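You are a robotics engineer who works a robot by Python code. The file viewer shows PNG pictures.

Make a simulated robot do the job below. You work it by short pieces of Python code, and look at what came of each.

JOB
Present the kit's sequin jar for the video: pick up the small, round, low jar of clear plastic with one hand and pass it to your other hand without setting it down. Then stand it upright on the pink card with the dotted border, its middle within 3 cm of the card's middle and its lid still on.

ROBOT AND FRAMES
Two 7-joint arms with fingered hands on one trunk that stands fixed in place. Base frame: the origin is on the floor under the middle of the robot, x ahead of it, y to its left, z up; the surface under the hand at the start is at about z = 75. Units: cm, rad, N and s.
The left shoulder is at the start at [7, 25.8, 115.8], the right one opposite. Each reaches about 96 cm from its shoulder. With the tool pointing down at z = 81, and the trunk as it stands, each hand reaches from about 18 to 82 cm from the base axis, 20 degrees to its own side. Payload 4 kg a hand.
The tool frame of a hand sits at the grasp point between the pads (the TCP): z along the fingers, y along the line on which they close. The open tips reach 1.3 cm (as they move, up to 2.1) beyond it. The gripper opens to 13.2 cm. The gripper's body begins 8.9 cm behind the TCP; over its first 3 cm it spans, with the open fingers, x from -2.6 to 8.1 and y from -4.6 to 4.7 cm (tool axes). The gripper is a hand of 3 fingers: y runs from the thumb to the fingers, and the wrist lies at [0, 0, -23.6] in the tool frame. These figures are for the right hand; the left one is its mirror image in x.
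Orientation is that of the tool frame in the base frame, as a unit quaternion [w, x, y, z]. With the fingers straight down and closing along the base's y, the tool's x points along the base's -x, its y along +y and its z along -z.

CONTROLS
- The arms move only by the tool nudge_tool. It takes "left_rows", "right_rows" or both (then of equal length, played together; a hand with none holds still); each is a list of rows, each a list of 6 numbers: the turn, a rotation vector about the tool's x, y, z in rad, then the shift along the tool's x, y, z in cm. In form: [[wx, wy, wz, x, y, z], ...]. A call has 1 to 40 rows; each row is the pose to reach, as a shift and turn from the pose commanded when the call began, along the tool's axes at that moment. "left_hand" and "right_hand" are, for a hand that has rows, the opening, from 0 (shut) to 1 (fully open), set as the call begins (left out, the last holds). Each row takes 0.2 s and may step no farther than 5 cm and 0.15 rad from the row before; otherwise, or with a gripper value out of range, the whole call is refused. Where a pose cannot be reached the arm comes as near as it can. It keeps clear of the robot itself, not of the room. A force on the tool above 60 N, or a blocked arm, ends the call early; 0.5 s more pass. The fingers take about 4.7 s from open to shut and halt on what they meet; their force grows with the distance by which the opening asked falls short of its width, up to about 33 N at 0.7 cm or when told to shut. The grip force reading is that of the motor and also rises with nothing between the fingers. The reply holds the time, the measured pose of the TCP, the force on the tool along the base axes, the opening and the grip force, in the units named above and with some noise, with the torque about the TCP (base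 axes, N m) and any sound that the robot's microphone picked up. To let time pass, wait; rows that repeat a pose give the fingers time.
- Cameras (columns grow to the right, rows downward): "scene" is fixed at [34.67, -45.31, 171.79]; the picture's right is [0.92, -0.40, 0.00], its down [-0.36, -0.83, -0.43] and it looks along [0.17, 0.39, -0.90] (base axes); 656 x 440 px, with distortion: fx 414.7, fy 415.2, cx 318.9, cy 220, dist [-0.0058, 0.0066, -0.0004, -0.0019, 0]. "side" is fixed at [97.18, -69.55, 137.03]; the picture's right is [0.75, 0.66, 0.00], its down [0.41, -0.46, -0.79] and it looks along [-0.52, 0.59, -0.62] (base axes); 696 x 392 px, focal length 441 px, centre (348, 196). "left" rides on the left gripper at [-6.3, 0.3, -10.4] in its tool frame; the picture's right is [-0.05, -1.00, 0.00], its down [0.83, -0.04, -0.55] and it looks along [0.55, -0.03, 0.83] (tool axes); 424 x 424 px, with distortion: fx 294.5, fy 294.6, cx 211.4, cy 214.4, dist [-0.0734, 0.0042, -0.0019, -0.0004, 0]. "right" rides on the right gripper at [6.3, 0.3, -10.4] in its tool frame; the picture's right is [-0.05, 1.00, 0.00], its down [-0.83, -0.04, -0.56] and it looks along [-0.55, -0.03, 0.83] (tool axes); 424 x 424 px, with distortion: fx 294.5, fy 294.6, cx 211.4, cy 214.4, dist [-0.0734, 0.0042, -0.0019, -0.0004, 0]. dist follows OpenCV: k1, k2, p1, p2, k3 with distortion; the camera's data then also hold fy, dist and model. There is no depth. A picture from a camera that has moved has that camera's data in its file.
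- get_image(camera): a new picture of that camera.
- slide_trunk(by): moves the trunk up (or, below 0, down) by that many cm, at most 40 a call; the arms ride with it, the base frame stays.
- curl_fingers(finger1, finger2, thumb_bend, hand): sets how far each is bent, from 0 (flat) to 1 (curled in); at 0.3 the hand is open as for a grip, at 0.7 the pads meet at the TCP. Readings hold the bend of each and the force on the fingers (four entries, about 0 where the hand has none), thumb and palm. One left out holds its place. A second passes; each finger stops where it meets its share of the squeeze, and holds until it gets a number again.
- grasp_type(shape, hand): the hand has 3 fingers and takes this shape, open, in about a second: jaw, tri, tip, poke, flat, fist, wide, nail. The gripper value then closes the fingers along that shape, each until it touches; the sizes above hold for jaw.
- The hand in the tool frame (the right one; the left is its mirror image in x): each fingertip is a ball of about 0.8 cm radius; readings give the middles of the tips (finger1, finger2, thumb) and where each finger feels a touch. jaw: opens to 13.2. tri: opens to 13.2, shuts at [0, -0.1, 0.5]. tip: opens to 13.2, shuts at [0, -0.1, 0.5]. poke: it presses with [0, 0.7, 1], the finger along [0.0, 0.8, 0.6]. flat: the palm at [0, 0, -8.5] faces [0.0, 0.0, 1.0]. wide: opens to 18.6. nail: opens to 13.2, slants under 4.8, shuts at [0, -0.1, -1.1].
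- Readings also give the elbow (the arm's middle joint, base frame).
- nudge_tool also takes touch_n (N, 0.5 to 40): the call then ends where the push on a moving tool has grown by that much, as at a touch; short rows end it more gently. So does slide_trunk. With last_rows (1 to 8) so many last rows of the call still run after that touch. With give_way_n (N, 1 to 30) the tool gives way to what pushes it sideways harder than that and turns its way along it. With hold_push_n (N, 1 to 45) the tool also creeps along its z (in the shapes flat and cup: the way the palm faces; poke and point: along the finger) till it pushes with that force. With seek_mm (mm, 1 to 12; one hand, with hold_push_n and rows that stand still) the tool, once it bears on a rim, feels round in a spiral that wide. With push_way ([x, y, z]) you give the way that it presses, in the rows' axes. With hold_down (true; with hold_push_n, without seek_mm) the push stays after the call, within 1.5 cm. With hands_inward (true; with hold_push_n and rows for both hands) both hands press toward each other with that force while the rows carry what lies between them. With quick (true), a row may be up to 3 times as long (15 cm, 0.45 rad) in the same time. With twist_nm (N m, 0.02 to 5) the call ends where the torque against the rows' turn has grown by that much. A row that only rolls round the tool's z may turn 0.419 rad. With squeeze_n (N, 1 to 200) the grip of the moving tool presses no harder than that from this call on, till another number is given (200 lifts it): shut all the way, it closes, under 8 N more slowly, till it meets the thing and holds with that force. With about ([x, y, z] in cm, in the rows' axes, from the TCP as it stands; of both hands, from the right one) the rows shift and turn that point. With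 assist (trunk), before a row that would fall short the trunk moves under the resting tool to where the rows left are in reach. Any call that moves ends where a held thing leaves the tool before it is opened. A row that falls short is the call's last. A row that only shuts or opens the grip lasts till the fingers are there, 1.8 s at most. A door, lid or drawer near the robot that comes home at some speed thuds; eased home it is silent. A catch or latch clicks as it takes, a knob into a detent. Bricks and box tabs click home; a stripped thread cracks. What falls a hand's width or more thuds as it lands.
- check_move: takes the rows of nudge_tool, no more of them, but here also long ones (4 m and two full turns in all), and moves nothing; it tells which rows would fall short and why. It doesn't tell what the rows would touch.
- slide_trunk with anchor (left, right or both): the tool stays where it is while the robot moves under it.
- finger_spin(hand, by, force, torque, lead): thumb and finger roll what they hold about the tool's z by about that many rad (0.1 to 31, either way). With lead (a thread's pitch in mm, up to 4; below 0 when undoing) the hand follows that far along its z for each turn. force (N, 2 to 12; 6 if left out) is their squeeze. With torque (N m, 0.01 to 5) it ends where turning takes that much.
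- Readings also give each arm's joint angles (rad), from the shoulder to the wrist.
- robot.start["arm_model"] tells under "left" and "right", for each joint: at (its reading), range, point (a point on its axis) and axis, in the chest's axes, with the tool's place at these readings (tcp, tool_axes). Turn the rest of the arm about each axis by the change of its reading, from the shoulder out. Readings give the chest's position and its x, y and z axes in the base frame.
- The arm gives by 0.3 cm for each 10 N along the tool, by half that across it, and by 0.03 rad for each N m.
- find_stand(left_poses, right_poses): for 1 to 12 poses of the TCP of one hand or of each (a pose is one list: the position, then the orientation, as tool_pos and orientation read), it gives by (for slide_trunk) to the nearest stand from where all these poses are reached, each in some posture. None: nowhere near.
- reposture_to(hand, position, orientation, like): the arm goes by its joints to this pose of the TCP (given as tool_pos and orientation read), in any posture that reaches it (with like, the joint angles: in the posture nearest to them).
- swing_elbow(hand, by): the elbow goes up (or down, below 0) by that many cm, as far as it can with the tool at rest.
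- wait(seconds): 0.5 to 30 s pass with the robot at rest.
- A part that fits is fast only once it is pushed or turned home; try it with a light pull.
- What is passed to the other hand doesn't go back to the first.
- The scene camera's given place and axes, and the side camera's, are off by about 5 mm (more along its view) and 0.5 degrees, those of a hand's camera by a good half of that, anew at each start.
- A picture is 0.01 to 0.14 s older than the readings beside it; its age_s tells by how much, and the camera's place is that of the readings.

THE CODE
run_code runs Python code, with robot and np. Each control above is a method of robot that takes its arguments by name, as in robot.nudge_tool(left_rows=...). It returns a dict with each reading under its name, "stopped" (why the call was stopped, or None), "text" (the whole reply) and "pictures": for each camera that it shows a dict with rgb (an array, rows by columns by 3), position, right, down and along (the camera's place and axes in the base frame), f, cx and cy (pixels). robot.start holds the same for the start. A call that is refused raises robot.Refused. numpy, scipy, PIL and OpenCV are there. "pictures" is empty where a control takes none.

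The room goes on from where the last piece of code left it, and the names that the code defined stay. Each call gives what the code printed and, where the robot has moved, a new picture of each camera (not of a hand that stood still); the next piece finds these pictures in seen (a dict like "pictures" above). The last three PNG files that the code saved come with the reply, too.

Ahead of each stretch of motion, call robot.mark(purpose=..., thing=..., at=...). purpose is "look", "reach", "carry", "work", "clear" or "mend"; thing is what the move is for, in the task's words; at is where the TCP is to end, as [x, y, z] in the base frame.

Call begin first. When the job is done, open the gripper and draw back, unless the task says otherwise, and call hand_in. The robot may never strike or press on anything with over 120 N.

Request:
begin()

```text
The code runs in /workdir/runs/start0.
time_s: 0.0
left_tool_pos: [52.27, 10.26, 101.75]
left_orientation: [-0.001, 0.0, 1.0, 0.001]
left_contact_force: [0.0, -0.6, 0.6]
left_ft_torque: [-0.01, -0.03, -0.02]
left_opening: 13.16
left_finger_force: 0.1
left_shape: jaw
left_bend: [0.3, 0.3, 0.3]
left_finger forces: [0.0, 0.0, 0.1, 0.1, 0.0, 0.0]
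left_fingertips: [[-1.2, 7.42, 0.51], [1.24, 7.48, 0.57], [-0.01, -7.46, 0.41]]
left_joint angles: [1.845, 0.642, -1.442, 1.662, -1.482, 1.745, -0.539]
left_elbow: [35.89, 43.81, 119.06]
right_tool_pos: [53.33, -41.95, 100.1]
right_orientation: [-0.001, 0.0, 1.0, 0.001]
right_contact_force: [-0.3, -0.5, -0.4]
right_ft_torque: [0.01, -0.02, -0.01]
right_opening: 13.2
right_finger_force: 0.2
right_shape: jaw
right_bend: [0.3, 0.3, 0.3]
right_finger forces: [0.1, 0.0, 0.1, 0.0, 0.0, 0.0]
right_fingertips: [[1.22, 7.38, 0.46], [-1.2, 7.41, 0.47], [-0.02, -7.51, 0.38]]
right_joint angles: [-0.176, 2.375, 0.01, 1.682, -0.801, 1.136, 1.665]
right_elbow: [18.45, -49.28, 137.74]
trunk travel left (down, up): [-19.5, 26.6]
chest position: [3.55, -0.12, 116.51]
chest axes: [[0.9826, 0.0, -0.1857], [0.0002, 1.0, 0.0009], [0.1857, -0.0009, 0.9826]]
at 0 s; pictures: scene, right, left, side
```

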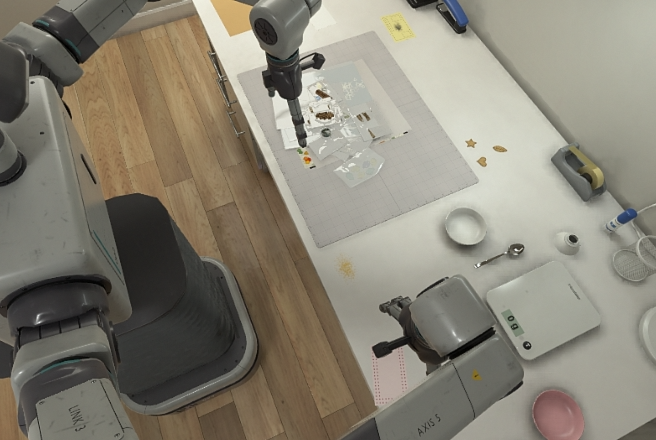

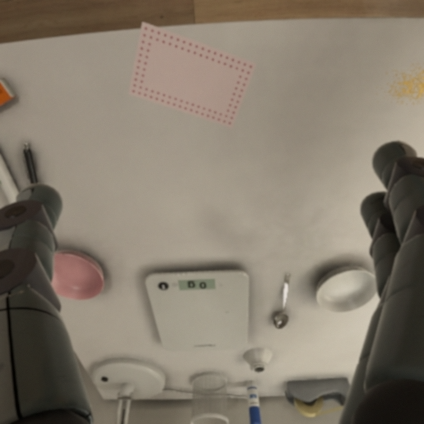

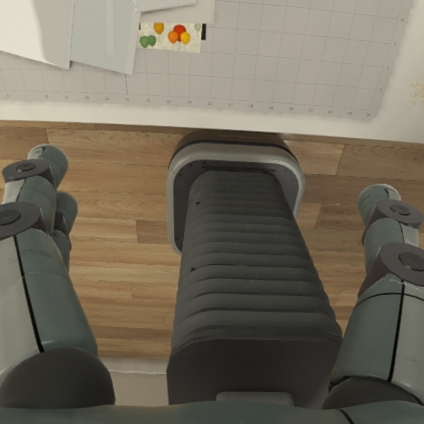

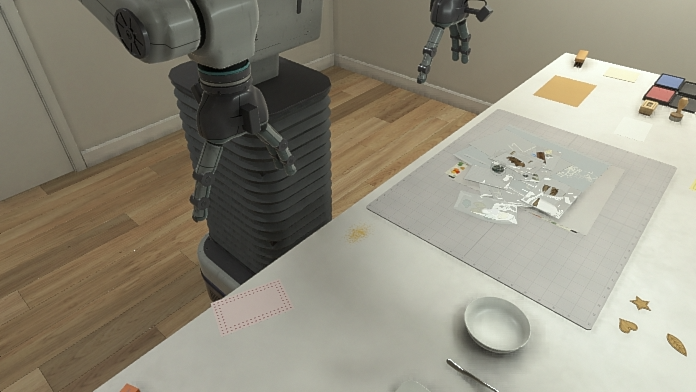

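```python
from PIL import Image
import cv2
print(robot.start.keys())
P=robot.start['pictures']
for k,v in P.items():
    print(k,{a:(b if a!='rgb' else b.shape) for a,b in v.items()})
def crop(p,box,s,name):
    im=Image.fromarray(p['rgb'] if isinstance(p,dict) else p).crop(box)
    im=im.resize((im.width*s,im.height*s),Image.BICUBIC); im.save(name)
crop(P['scene'],(260,40,430,200),6,'a.png')
crop(P['side'],(430,110,640,250),5,'b.png')
print(robot.start['arm_model'])
```

```text
dict_keys(['stopped', 'text', 'time_s', 'left_tool_pos', 'left_orientation', 'left_contact_force', 'left_ft_torque', 'left_opening', 'left_finger_force', 'left_shape', 'left_bend', 'left_finger forces', 'left_fingertips', 'left_joint angles', 'left_elbow', 'right_tool_pos', 'right_orientation', 'right_contact_force', 'right_ft_torque', 'right_opening', 'right_finger_force', 'right_shape', 'right_bend', 'right_finger forces', 'right_fingertips', 'right_joint angles', 'right_elbow', 'trunk travel left (down, up)', 'chest position', 'chest axes', 'pictures', 'arm_model'])
scene {'position': array([ 34.67, -45.31, 171.79]), 'right': array([ 0.9152, -0.403 ,  0.    ]), 'down': array([-0.364 , -0.8266, -0.4291]), 'along': array([ 0.173 ,  0.3927, -0.9032]), 'f': 414.7, 'cx': 318.9, 'cy': 220.0, 'fy': 415.2, 'dist': array([-0.0058,  0.0066, -0.0004, -0.0019,  0.    ]), 'model': 'radial', 'age_s': 0.026, 'rgb': (440, 656, 3)}
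right {'position': array([ 47.01, -41.42, 110.51]), 'right': array([0.0522, 0.9986, 0.0021]), 'down': array([ 0.8312, -0.0446,  0.5541]), 'along': array([ 0.5535, -0.0272, -0.8324]), 'f': 294.5, 'cx': 211.4, 'cy': 214.4, 'fy': 294.6, 'dist': array([-0.0734,  0.0042, -0.0019, -0.0004,  0.    ]), 'model': 'radial', 'age_s': 0.046, 'rgb': (424, 424, 3)}
left {'position': array([ 58.78,  10.85, 111.9 ]), 'right': array([ 0.052 , -0.9986, -0.0017]), 'down': array([-0.8303, -0.0442,  0.5557]), 'along': array([-0.555 , -0.0274, -0.8314]), 'f': 294.5, 'cx': 211.4, 'cy': 214.4, 'fy': 294.6, 'dist': array([-0.0734,  0.0042, -0.0019, -0.0004,  0.    ]), 'model': 'radial', 'age_s': 0.037, 'rgb': (424, 424, 3)}
side {'position': array([ 97.18, -69.55, 137.03]), 'right': array([0.747 , 0.6649, 0.    ]), 'down': array([ 0.4091, -0.4596, -0.7883]), 'along': array([-0.5241,  0.5888, -0.6152]), 'f': 441.4, 'cx': 348.0, 'cy': 196.0, 'age_s': 0.043, 'rgb': (392, 696, 3)}
{'left': {'at': [1.84481, 0.64228, -1.44217, 1.66208, -1.48266, 1.74481, -0.53861], 'range': [[-1.15192, 2.96706], [-0.40143, 2.56563], [-2.56563, 2.56563], [0.03491, 2.51327], [-2.86234, 2.86234], [-2.00713, 2.00713], [-3.00197, 3.00197]], 'point': [[3.48, 18.57, 0.01], [3.48, 25.92, 0.0], [11.32, 32.03, 2.24], [31.32, 43.77, 8.36], [39.41, 35.35, 12.31], [45.65, 10.6, 18.0], [46.69, 10.6, 12.6]], 'axis': [[-0.0002, -1.0, 0.0009], [-0.2749, 0.0009, 0.9615], [-0.77, -0.5991, -0.2196], [0.3466, -0.1036, -0.9323], [-0.4634, 0.8452, -0.2662], [0.8429, 0.5131, 0.1618], [-0.189, 0.0008, 0.982]], 'slides': [False, False, False, False, False, False, False], 'tcp': [50.12, 10.58, -5.21], 'tool_axes': [[-0.982, -0.0002, -0.189], [-0.0001, 1.0, -0.0009], [0.189, -0.0008, -0.982]]}, 'right': {'at': [-0.17645, 2.37592, 0.00995, 1.6832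, -0.80093, 1.13638, 1.66452], 'range': [[-1.15192, 2.96706], [-0.40143, 2.56563], [-2.56563, 2.56563], [0.03491, 2.51327], [-2.86234, 2.86234], [-2.00713, 2.00713], [-3.00197, 3.00197]], 'point': [[3.47, -18.36, 0.04], [3.47, -25.71, 0.04], [4.73, -32.77, 7.29], [10.77, -49.21, 23.67], [23.02, -50.37, 22.94], [46.89, -41.74, 16.67], [47.92, -41.75, 11.27]], 'axis': [[-0.0002, -1.0, 0.0009], [-0.9852, 0.0003, 0.1711], [0.1233, -0.6924, 0.7109], [0.1089, 0.7215, 0.6838], [0.9663, 0.0844, -0.2431], [-0.0916, 0.9956, -0.0181], [0.1885, -0.0005, -0.9821]], 'slides': [False, False, False, False, False, False, False], 'tcp': [51.34, -41.76, -6.54], 'tool_axes': [[-0.9821, 0.0002, -0.1885], [0.0003, 1.0, -0.0005], [0.1885, -0.0005, -0.9821]]}}
at 0 s; pictures: a.png, b.png
```

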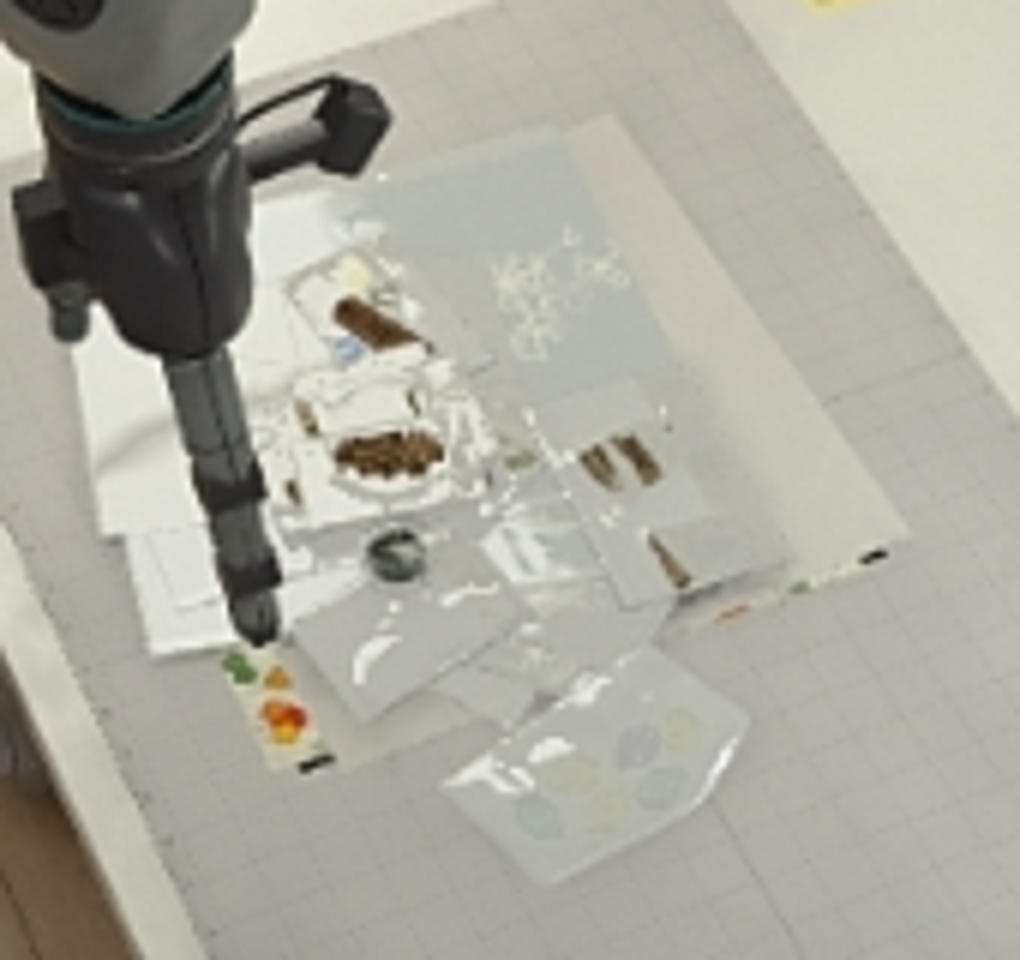

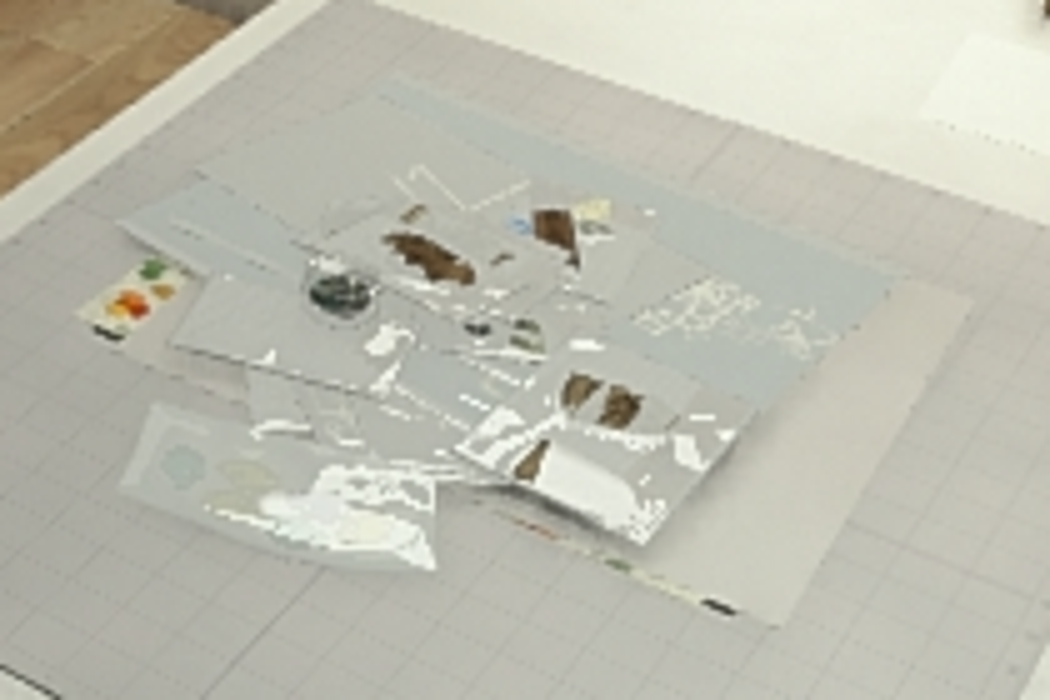

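```python
from scipy.spatial.transform import Rotation as Rot
def ray(p,u,v):
    K=np.array([[p['f'],0,p['cx']],[0,p.get('fy',p['f']),p['cy']],[0,0,1.]])
    d=np.array(p.get('dist',np.zeros(5)),float)
    x,y=cv2.undistortPoints(np.array([[[u,v]]],float),K,d)[0,0]
    r=x*np.array(p['right'])+y*np.array(p['down'])+np.array(p['along'])
    return np.array(p['position'],float), r/np.linalg.norm(r)
def onz(p,u,v,z):
    o,r=ray(p,u,v); return o+r*(z-o[2])/r[2]
def tri(*obs):
    A=np.zeros((3,3));b=np.zeros(3);R=[]
    for p,u,v in obs:
        o,r=ray(p,u,v);M=np.eye(3)-np.outer(r,r);A+=M;b+=M@o;R.append((o,M))
    x=np.linalg.solve(A,b); return x,[np.linalg.norm(M@(x-o)) for o,M in R]
def proj(p,X):
    X=np.atleast_2d(np.array(X,float))-np.array(p['position'])
    C=np.stack([X@p['right'],X@p['down'],X@p['along']],1)
    K=np.array([[p['f'],0,p['cx']],[0,p.get('fy',p['f']),p['cy']],[0,0,1.]])
    d=np.array(p.get('dist',np.zeros(5)),float)
    return cv2.projectPoints(C,np.zeros(3),np.zeros(3),K,d)[0][:,0]
def getp(c):
    r=robot.get_image(camera=c)
    return r['pictures'][c]
def avg(c,n=8):
    ps=[getp(c) for i in range(n)]
    p=dict(ps[0]); p['rgb']=np.mean([q['rgb'].astype(float) for q in ps],0).round().astype(np.uint8); return p
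S=avg('scene');D=avg('side');Rr=avg('right',4);Ll=avg('left',4)
crop(S,(306,112,346,152),24,'a.png')
crop(D,(478,148,518,188),24,'b.png')
crop(D,(200,265,310,350),8,'c.png')
print(tri((S,325.5,132),(D,497.7,168.3)))
```

```text
(array([65.61474995, 20.32854936, 76.76729863]), [np.float64(0.04465079918992015), np.float64(0.04465079918993111)])
at 0 s; pictures: a.png, b.png, c.png
```

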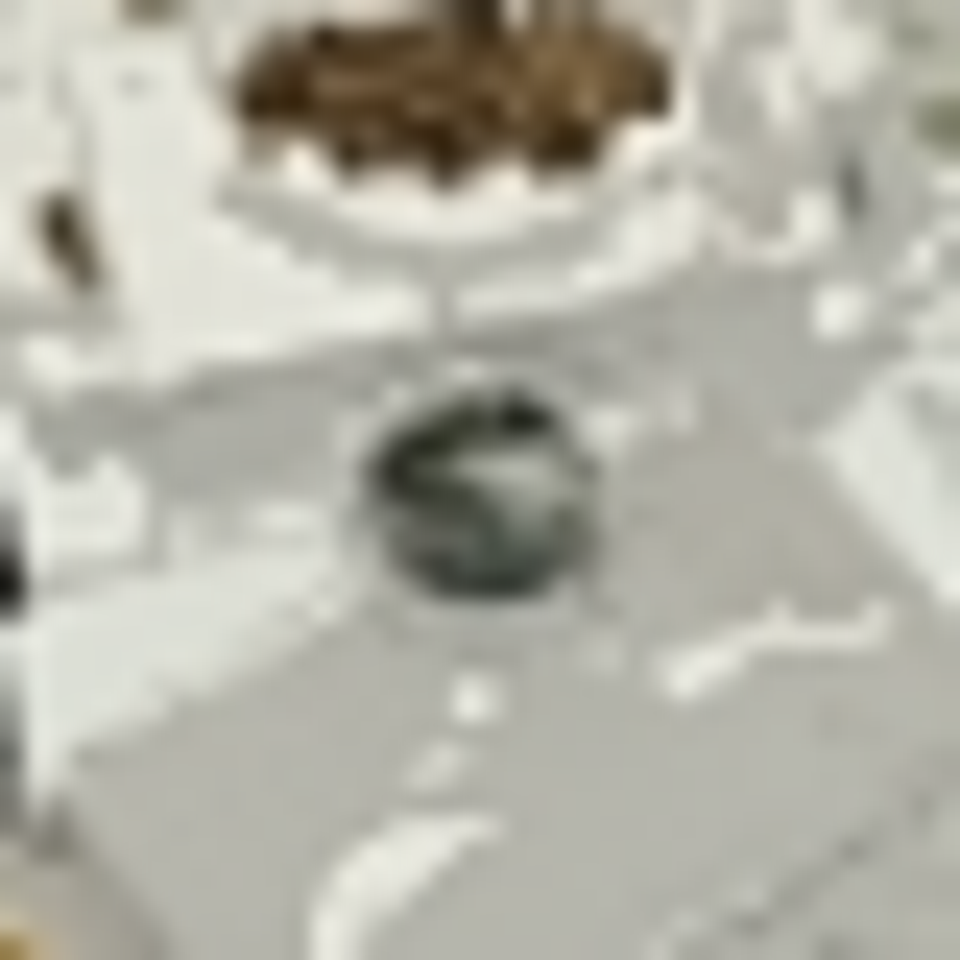

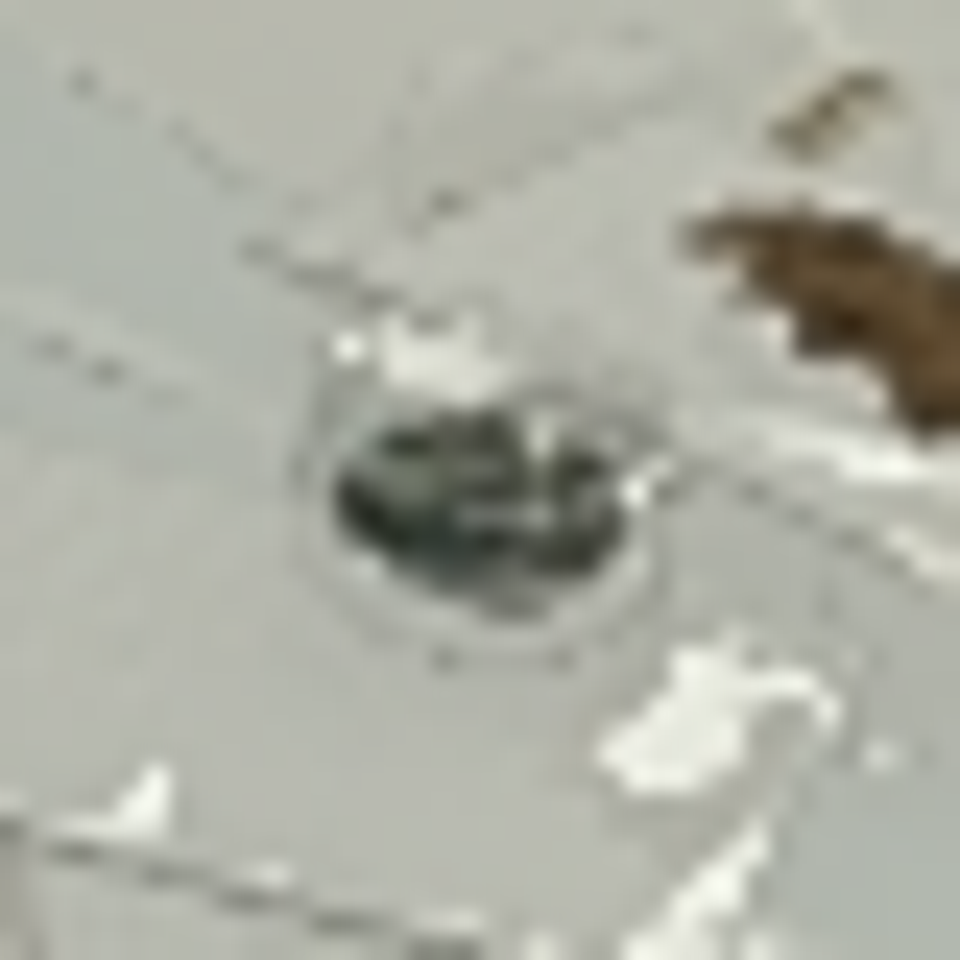

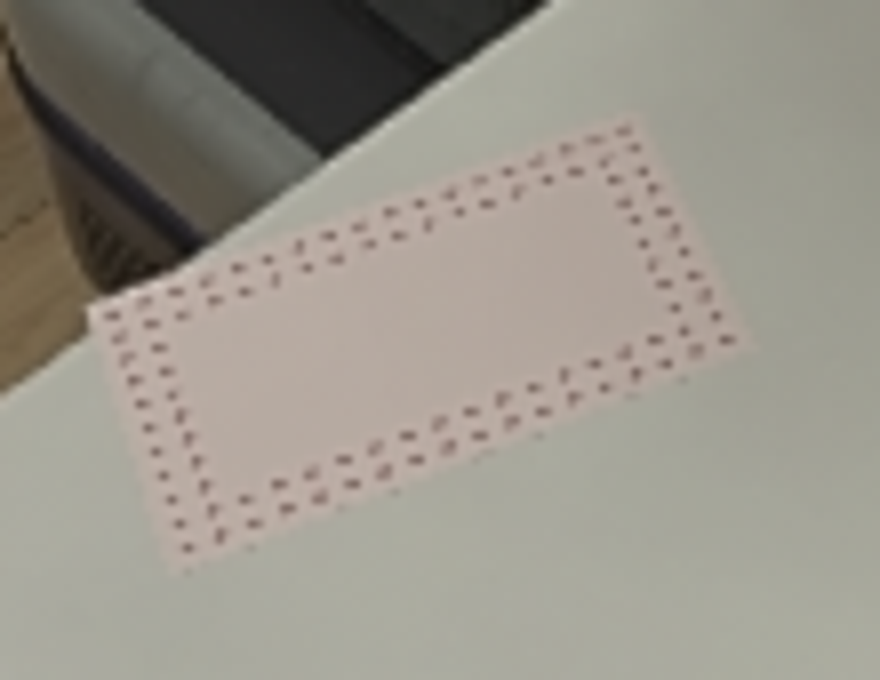

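```python
crop(D,(150,0,330,240),4,'a.png')
crop(D,(390,0,520,100),8,'b.png')
crop(Rr,(110,5,280,140),6,'c.png')
cs=[(200+88/8-.5,265+307/8-.5),(200+638/8-.5,265+113/8-.5),(200+757/8-.5,265+348/8-.5),(200+174/8-.5,265+576/8-.5)]
cr=[(143,22),(255,64),(232,126),(129,94)]
for a,b in zip(cs,cr):
    print(tri((D,*a),(Rr,*b)),onz(D,*a,75).round(2),onz(Rr,*b,75).round(2))
print('edge',onz(D,100,388,75),onz(D,400,173,75),onz(Rr,60,35,75),onz(Rr,400,17,75))
print('mat corners',tri((S,318,248),(D,366,208)),tri((S,479,181),(D,589,330)),tri((S,375,31),(D,677,167)),tri((S,237,74),(D,499,108)))
```

```text
(array([ 46.35730859, -48.54763568,  74.65861628]), [np.float64(0.1046202546264076), np.float64(0.10462025462642101)]) [ 46.56 -48.74  75.  ] [ 46.42 -48.39  75.  ]
(array([ 51.10110706, -36.81027998,  74.65938019]), [np.float64(0.09842957234771536), np.float64(0.09842957234771917)]) [ 51.32 -37.09  75.  ] [ 51.1  -36.76  75.  ]
(array([ 57.99637696, -39.47369068,  74.52925138]), [np.float64(0.09921511366446643), np.float64(0.09921511366446924)]) [ 58.26 -39.8   75.  ] [ 57.9  -39.41  75.  ]
(array([ 53.47683431, -51.36667762,  74.71842771]), [np.float64(0.10543540326834892), np.float64(0.1054354032683636)]) [ 53.61 -51.53  75.  ] [ 53.48 -51.2   75.  ]
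edge [ 47.59644815 -68.55877058  75.        ] [47.75956897  5.11605342 75.        ] [ 46.88560713 -57.48316404  75.        ] [ 46.85776267 -21.46394478  75.        ]
mat corners (array([ 49.87171828, -10.19899077,  74.57154951]), [np.float64(0.13360885474947393), np.float64(0.1336088547494757)]) (array([97.83895903, -9.98554365, 74.53978464]), [np.float64(0.13969837602073834), np.float64(0.1396983760207218)]) (array([97.76712202, 51.99086381, 75.51635271]), [np.float64(0.08195858618330887), np.float64(0.0819585861832983)]) (array([50.12770558, 52.37237859, 75.47837171]), [np.float64(0.044625016401978405), np.float64(0.044625016401974776)])
at 0 s; pictures: a.png, b.png, c.png
```

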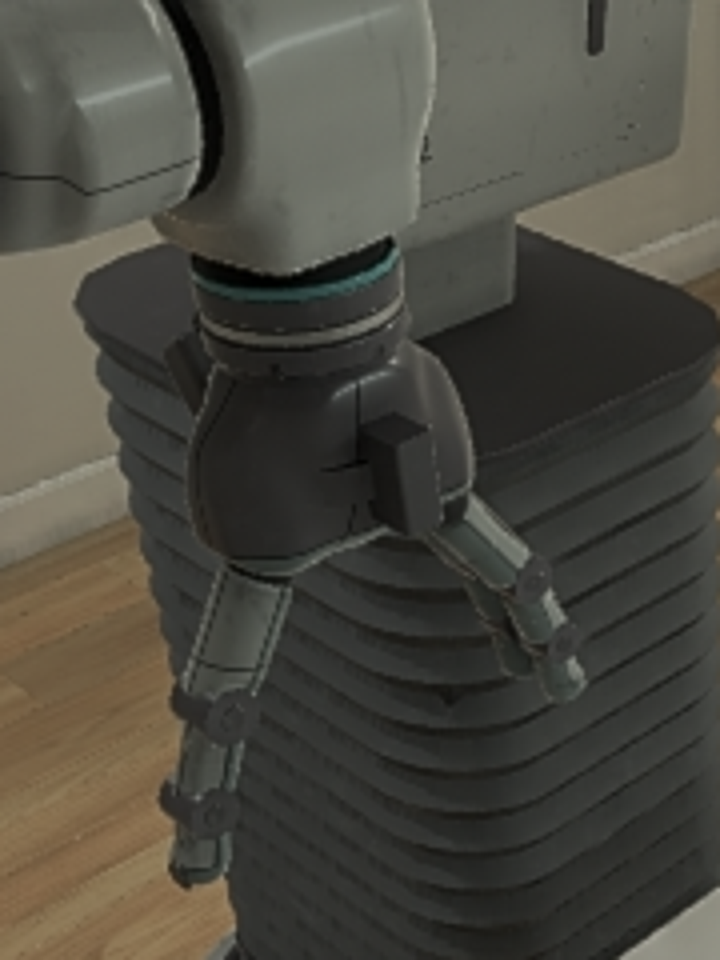

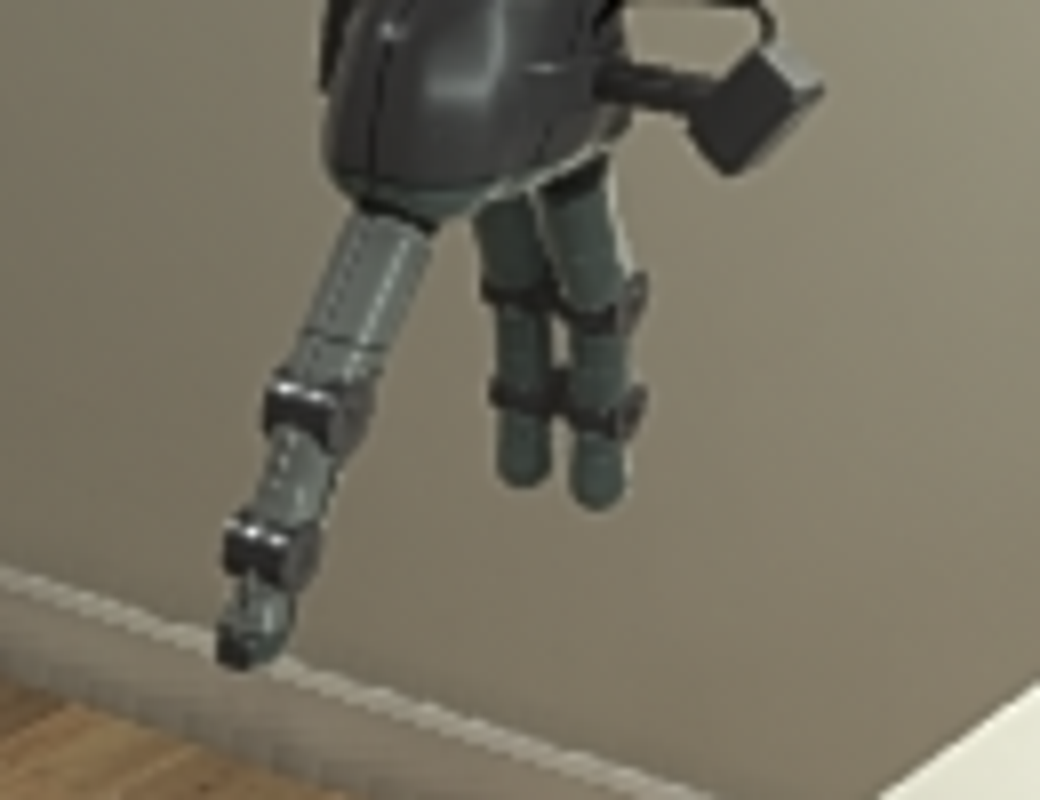

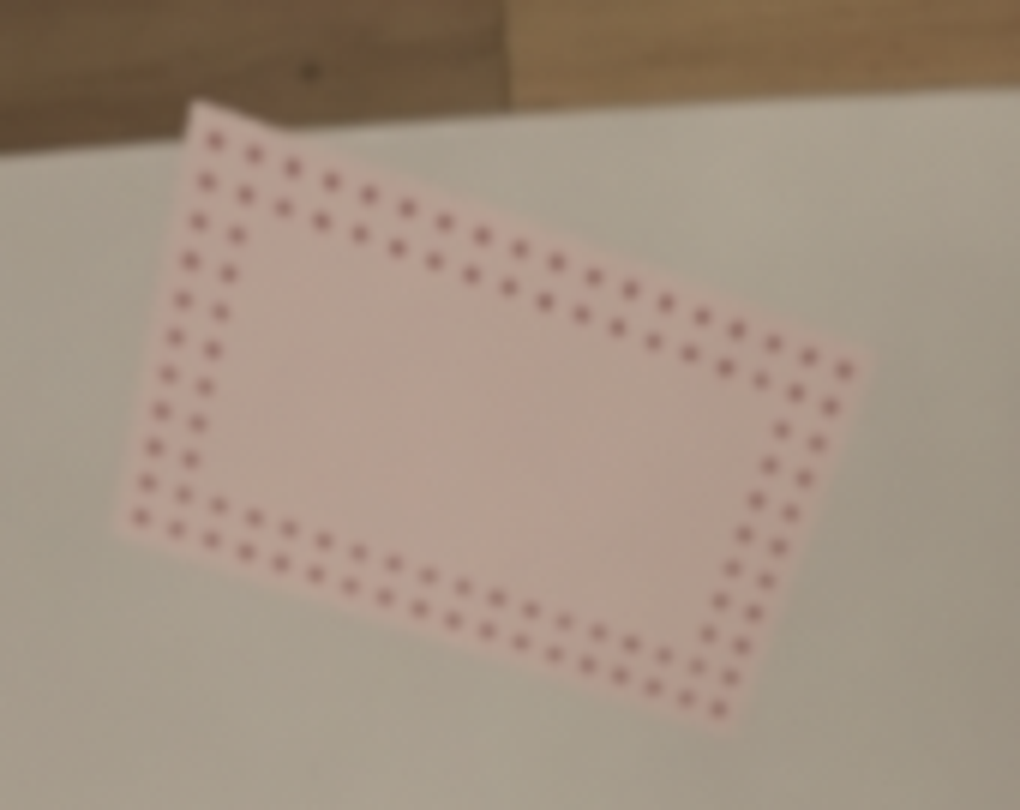

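```python
from scipy.spatial.transform import Slerp
def q2R(q): return Rot.from_quat([q[1],q[2],q[3],q[0]])
def R2q(R):
    q=R.as_quat(); return [float(q[3]),float(q[0]),float(q[1]),float(q[2])]
DOWN=q2R([0,0,1,0])
last=robot.start
cmd={h:(np.array(last[h+'_tool_pos'],float),q2R(last[h+'_orientation'])) for h in('left','right')}
def torows(h,poses):
    p0,R0=cmd[h]
    return [[float(x) for x in np.r_[(R0.inv()*R).as_rotvec(),R0.inv().apply(np.array(p)-p0)]] for p,R in poses]
def ease(n):
    t=np.arange(1,n+1)/n; return t*t*(3-2*t)
def path(h,p1,R1,n,via=None,start=None):
    p0,R0=start or cmd[h]; p1=np.array(p1,float)
    sl=Slerp([0,1],Rot.concatenate([R0,R1])); out=[]
    C=[p0]+[np.array(v,float) for v in (via or [])]+[p1]
    for s in ease(n):
        c=C
        while len(c)>1: c=[a*(1-s)+b*s for a,b in zip(c[:-1],c[1:])]
        out.append((c[0],sl(min(s,1.0))))
    return out
def show(r,hs=('left','right')):
    print('t',r['time_s'],'stopped',r['stopped'])
    for l in r['text'].split('\n'):
        if not any(l.startswith(x) for x in ('left_','right_','time_s','chest axes','trunk')) or any(l.startswith(h) for h in hs): print('  ',l)
def go(left=None,right=None,**kw):
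    global last
    a={}
    if left: a['left_rows']=torows('left',left)
    if right: a['right_rows']=torows('right',right)
    r=robot.nudge_tool(**a,**kw); last=r
    for h,ps in(('left',left),('right',right)):
        if ps:
            cmd[h]=(np.array(ps[-1][0],float),ps[-1][1]) if not r['stopped'] else (np.array(r[h+'_tool_pos'],float),q2R(r[h+'_orientation']))
    show(r,[h for h,ps in(('left',left),('right',right)) if ps]); return r
def Rrecv(head,tilt,camup,roll=0):
    # head: heading of approach (deg from +x), tilt from vertical
    hd=np.radians(head);t=np.radians(tilt)
    z=np.array([np.cos(hd)*np.sin(t),np.sin(hd)*np.sin(t),-np.cos(t)])
    x=np.array([np.cos(hd)*np.cos(t),np.sin(hd)*np.cos(t),np.sin(t)])*(1 if camup else -1)
    return Rot.from_matrix(np.stack([x,np.cross(z,x),z],1))*Rot.from_euler('z',roll,degrees=True)
print(robot.check_move(left_rows=torows('left',[([65.6,20.3,86],DOWN),([65.6,20.3,78],DOWN),([65,20,90],DOWN),([55,-5,92],DOWN)]))['text'])
for camup,tilt in((True,70),(False,55)):
  for head in (90,60,45):
    Rh=Rrecv(head,tilt,camup);Rp=Rrecv(40,tilt,camup)
    H=np.array([55,-5,92.])
    r=robot.check_move(right_rows=torows('right',[(H-12*Rh.apply([0,0,1]),Rh),(H,Rh),(H-8*Rh.apply([0,0,1]),Rh),([51.5,-44.7,84],Rp),([51.5,-44.7,76.4],Rp)]))
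    print(camup,tilt,head,r['text'])
```

```text
every row is in reach
left fingertips at the last pose, as now bent (base frame): [[56.2, 2.6, 91.7], [53.8, 2.6, 91.6], [55.0, -12.3, 91.8]]
True 70 90 every row is in reach
right fingertips at the last pose, as now bent (base frame): [[56.8, -49.7, 77.6], [56.2, -50.3, 75.3], [46.8, -38.6, 76.4]]
True 70 60 right hand would fall short: row 2, 3, 4 (row 2: joint 1 at its end (1 is at the shoulder); short by 10.5 cm and 0.0 rad; another posture of the arm reaches the last pose; with assist the robot looks for a place from which the rows are in reach)
right fingertips at the last pose, as now bent (base frame): [[56.8, -49.7, 77.6], [56.2, -50.3, 75.3], [46.8, -38.6, 76.4]]
True 70 45 every row is in reach
right fingertips at the last pose, as now bent (base frame): [[56.8, -49.7, 77.6], [56.2, -50.3, 75.3], [46.8, -38.6, 76.4]]
False 55 90 every row is in reach
right fingertips at the last pose, as now bent (base frame): [[46.4, -39.1, 75.3], [47.5, -38.3, 77.3], [56.4, -50.2, 76.4]]
False 55 60 every row is in reach
right fingertips at the last pose, as now bent (base frame): [[46.4, -39.1, 75.3], [47.5, -38.3, 77.3], [56.4, -50.2, 76.4]]
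False 55 45 every row is in reach
right fingertips at the last pose, as now bent (base frame): [[46.4, -39.1, 75.3], [47.5, -38.3, 77.3], [56.4, -50.2, 76.4]]
at 0 s; pictures: scene, side
```

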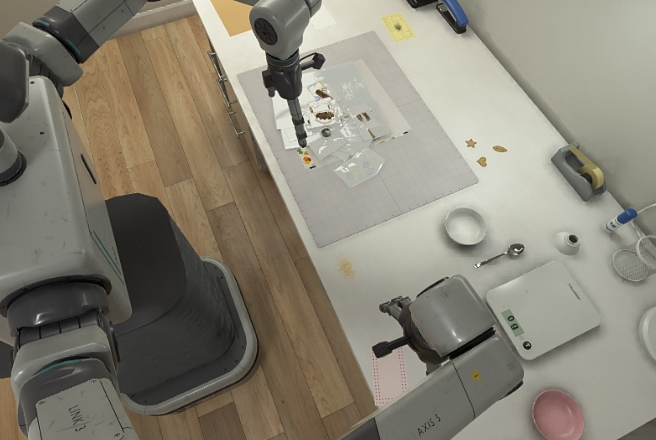

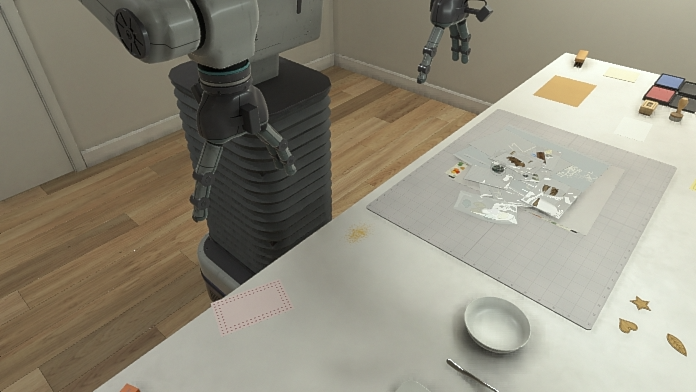

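```python
robot.mark(purpose="reach",thing="sequin jar",at=[65.6,20.3,78.2])
r=go(left=path('left',[65.5,20.3,85],DOWN,11,via=[[64.5,19.5,98]]),left_hand=0.48)
L1=avg('left',6)
print(proj(L1,[65.6,20.3,76.8]))
crop(L1,(0,0,424,424),2,'a.png')
u,v=proj(L1,[65.6,20.3,76.8])[0].astype(int)
crop(L1,(u-50,v-50,u+50,v+50),10,'b.png');print(u-50,v-50)
```

```text
t 3.5 stopped None
   left_tool_pos: [65.52, 20.45, 85.12]
   left_orientation: [0.0, 0.0, 1.0, 0.0]
   left_contact_force: [-0.2, 0.2, 0.5]
   left_ft_torque: [-0.03, -0.02, -0.02]
   left_opening: 6.3
   left_finger_force: 0.0
   left_shape: jaw
   left_bend: [0.51, 0.51, 0.51]
   left_finger forces: [0.1, 0.0, 0.1, 0.1, 0.0, 0.1]
   left_fingertips: [[-1.28, 3.9, 0.6], [1.16, 3.95, 0.56], [-0.01, -4.11, 0.48]]
   left_joint angles: [1.62, 0.649, -1.529, 1.23, -1.658, 1.492, -0.988]
   left_elbow: [35.78, 43.82, 112.16]
   left joints allow a turn about the tool's z of: [1.92, -4.014]
   chest position: [3.58, -0.09, 116.51]
[[214.88662454 133.01129245]]
164 83
at 3 s; pictures: scene, left, side, a.png, b.png
```

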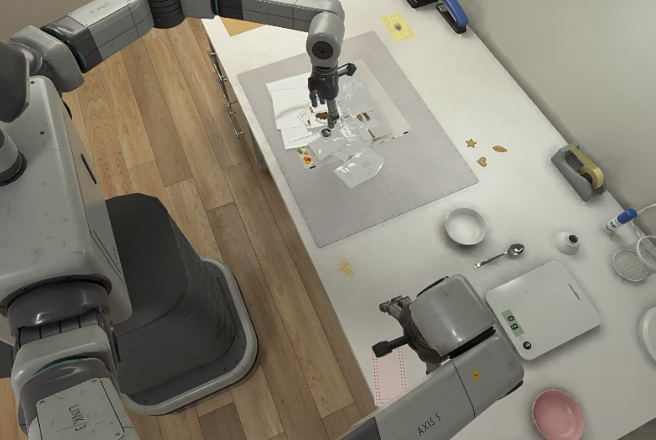

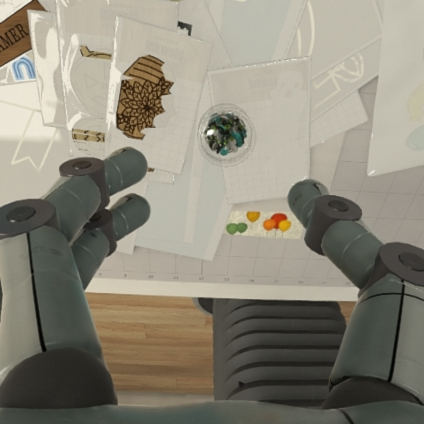

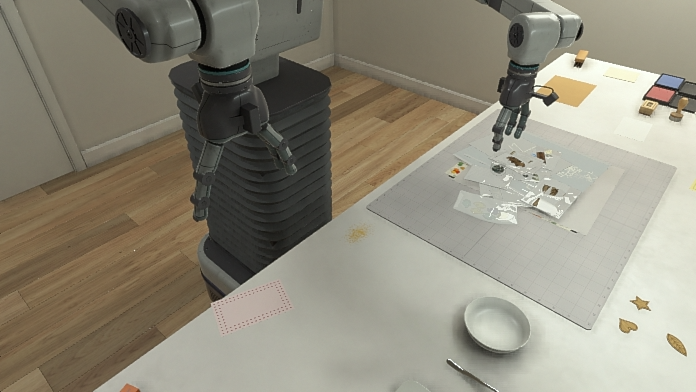

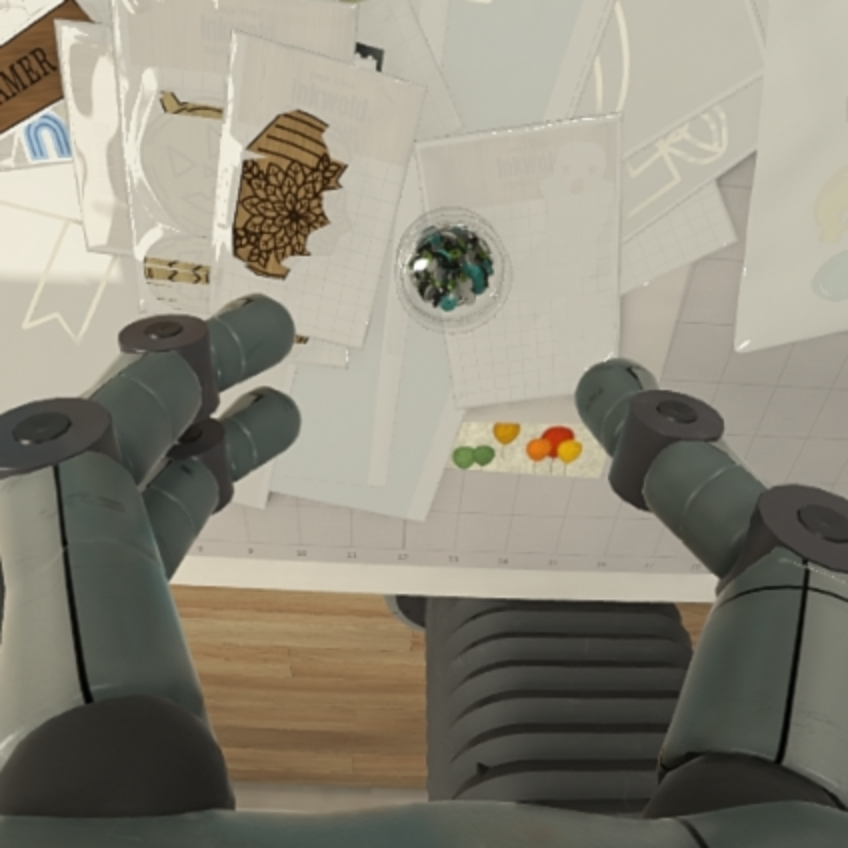

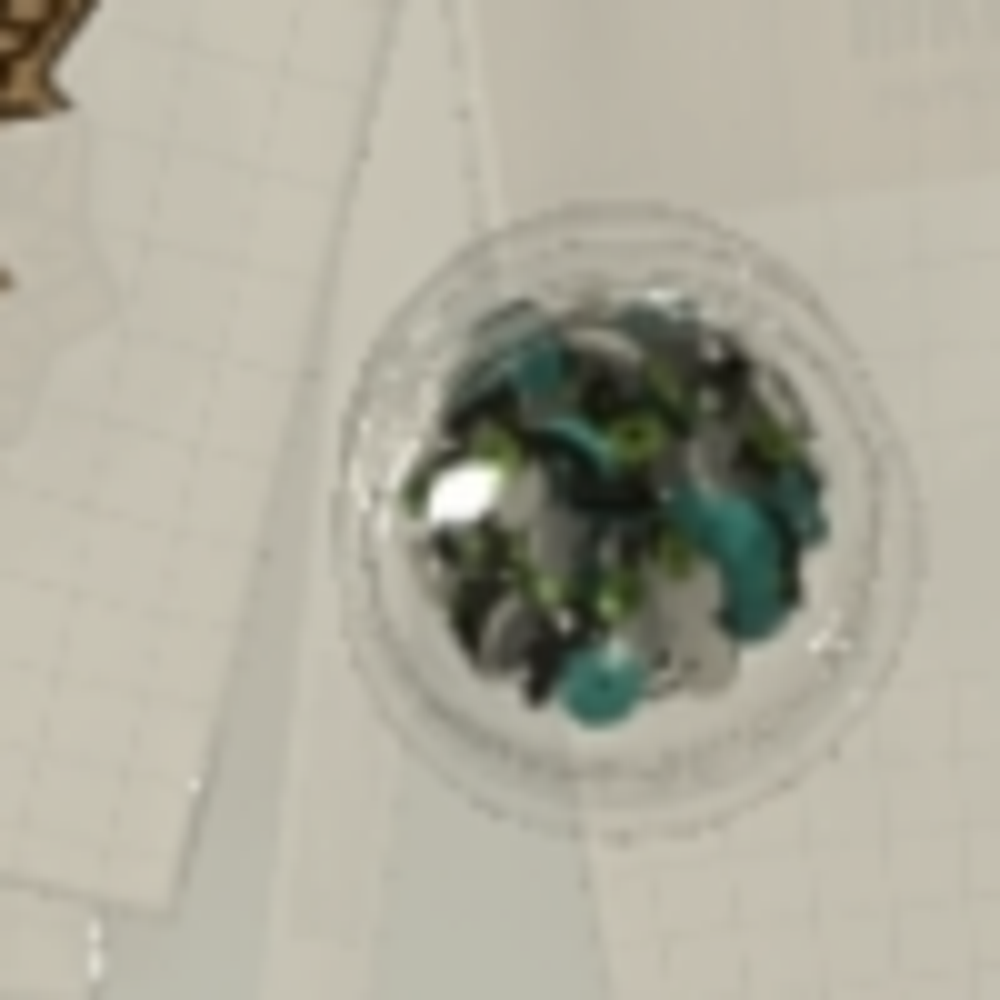

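```python
S1=avg('scene');D1=avg('side');r1=r
def crop2(p,box,s,name,gain=1.0,pts=None,lines=None,grid=10):
    a=p['rgb'][box[1]:box[3],box[0]:box[2]].astype(float)
    m=np.median(a); a=np.clip((a-m)*gain+m,0,255).astype(np.uint8)
    a=cv2.resize(a,None,fx=s,fy=s,interpolation=cv2.INTER_CUBIC)
    f=lambda u,v:(int(round((u-box[0]+.5)*s)),int(round((v-box[1]+.5)*s)))
    for u in range((box[0]//grid+1)*grid,box[2],grid):
        x=f(u,0)[0];cv2.line(a,(x,0),(x,8),(255,0,0),1);cv2.putText(a,str(u),(x-12,22),0,.4,(255,0,0),1)
    for v in range((box[1]//grid+1)*grid,box[3],grid):
        y=f(0,v)[1];cv2.line(a,(0,y),(8,y),(255,0,0),1);cv2.putText(a,str(v),(10,y+4),0,.4,(255,0,0),1)
    if pts is not None:
        for u,v in pts: cv2.circle(a,f(u,v),2,(255,0,0),-1)
    for ln,c in (lines or []):
        cv2.polylines(a,[np.array([f(*q) for q in ln],np.int32)],False,c,1,cv2.LINE_AA)
    if name: Image.fromarray(a).save(name)
    return a
def tipsW(r,h): return np.array(r[h+'_tool_pos'])+q2R(r[h+'_orientation']).apply(np.array(r[h+'_fingertips']))
def ball(p,c,rad=0.8):
    d=c-p['position'];d=d/np.linalg.norm(d);a=np.cross(d,[0.1,0.2,1]);a/=np.linalg.norm(a);b=np.cross(d,a)
    t=np.linspace(0,2*np.pi,40)[:,None];return proj(p,c+rad*(a*np.cos(t)+b*np.sin(t)))
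A=crop2(Ll,(130,15,215,60),12,None);B=crop2(L1,(218,200,303,245),12,None)
Image.fromarray(np.vstack([A,B])).save('a.png')
A=crop2(S1,(290,140,330,175),14,None);B=crop2(D1,(438,153,478,188),14,None)
C=crop2(S1,(305,92,345,132),14,None,lines=[(ball(S1,c),(255,0,0)) for c in tipsW(r1,'left')]);E=crop2(D1,(488,116,528,156),14,None,lines=[(ball(D1,c),(255,0,0)) for c in tipsW(r1,'left')])
Image.fromarray(np.vstack([np.hstack([A,B]),np.hstack([C,E])])).save('b.png')
crop2(L1,(90,120,350,250),5,'c.png',lines=[(ball(L1,c),(255,0,0)) for c in tipsW(r1,'left')],grid=20);
print(L1['position'],L1['along'],[getp('left')['position'] for i in range(3)])
print(robot.get_image(camera='left').keys())
```

```text
[71.75 20.88 95.51] [-0.5549 -0.0304 -0.8313] [array([71.75, 20.88, 95.51]), array([71.75, 20.88, 95.51]), array([71.75, 20.88, 95.51])]
dict_keys(['stopped', 'text', 'taken', 'pictures'])
at 3 s; pictures: a.png, b.png, c.png
```

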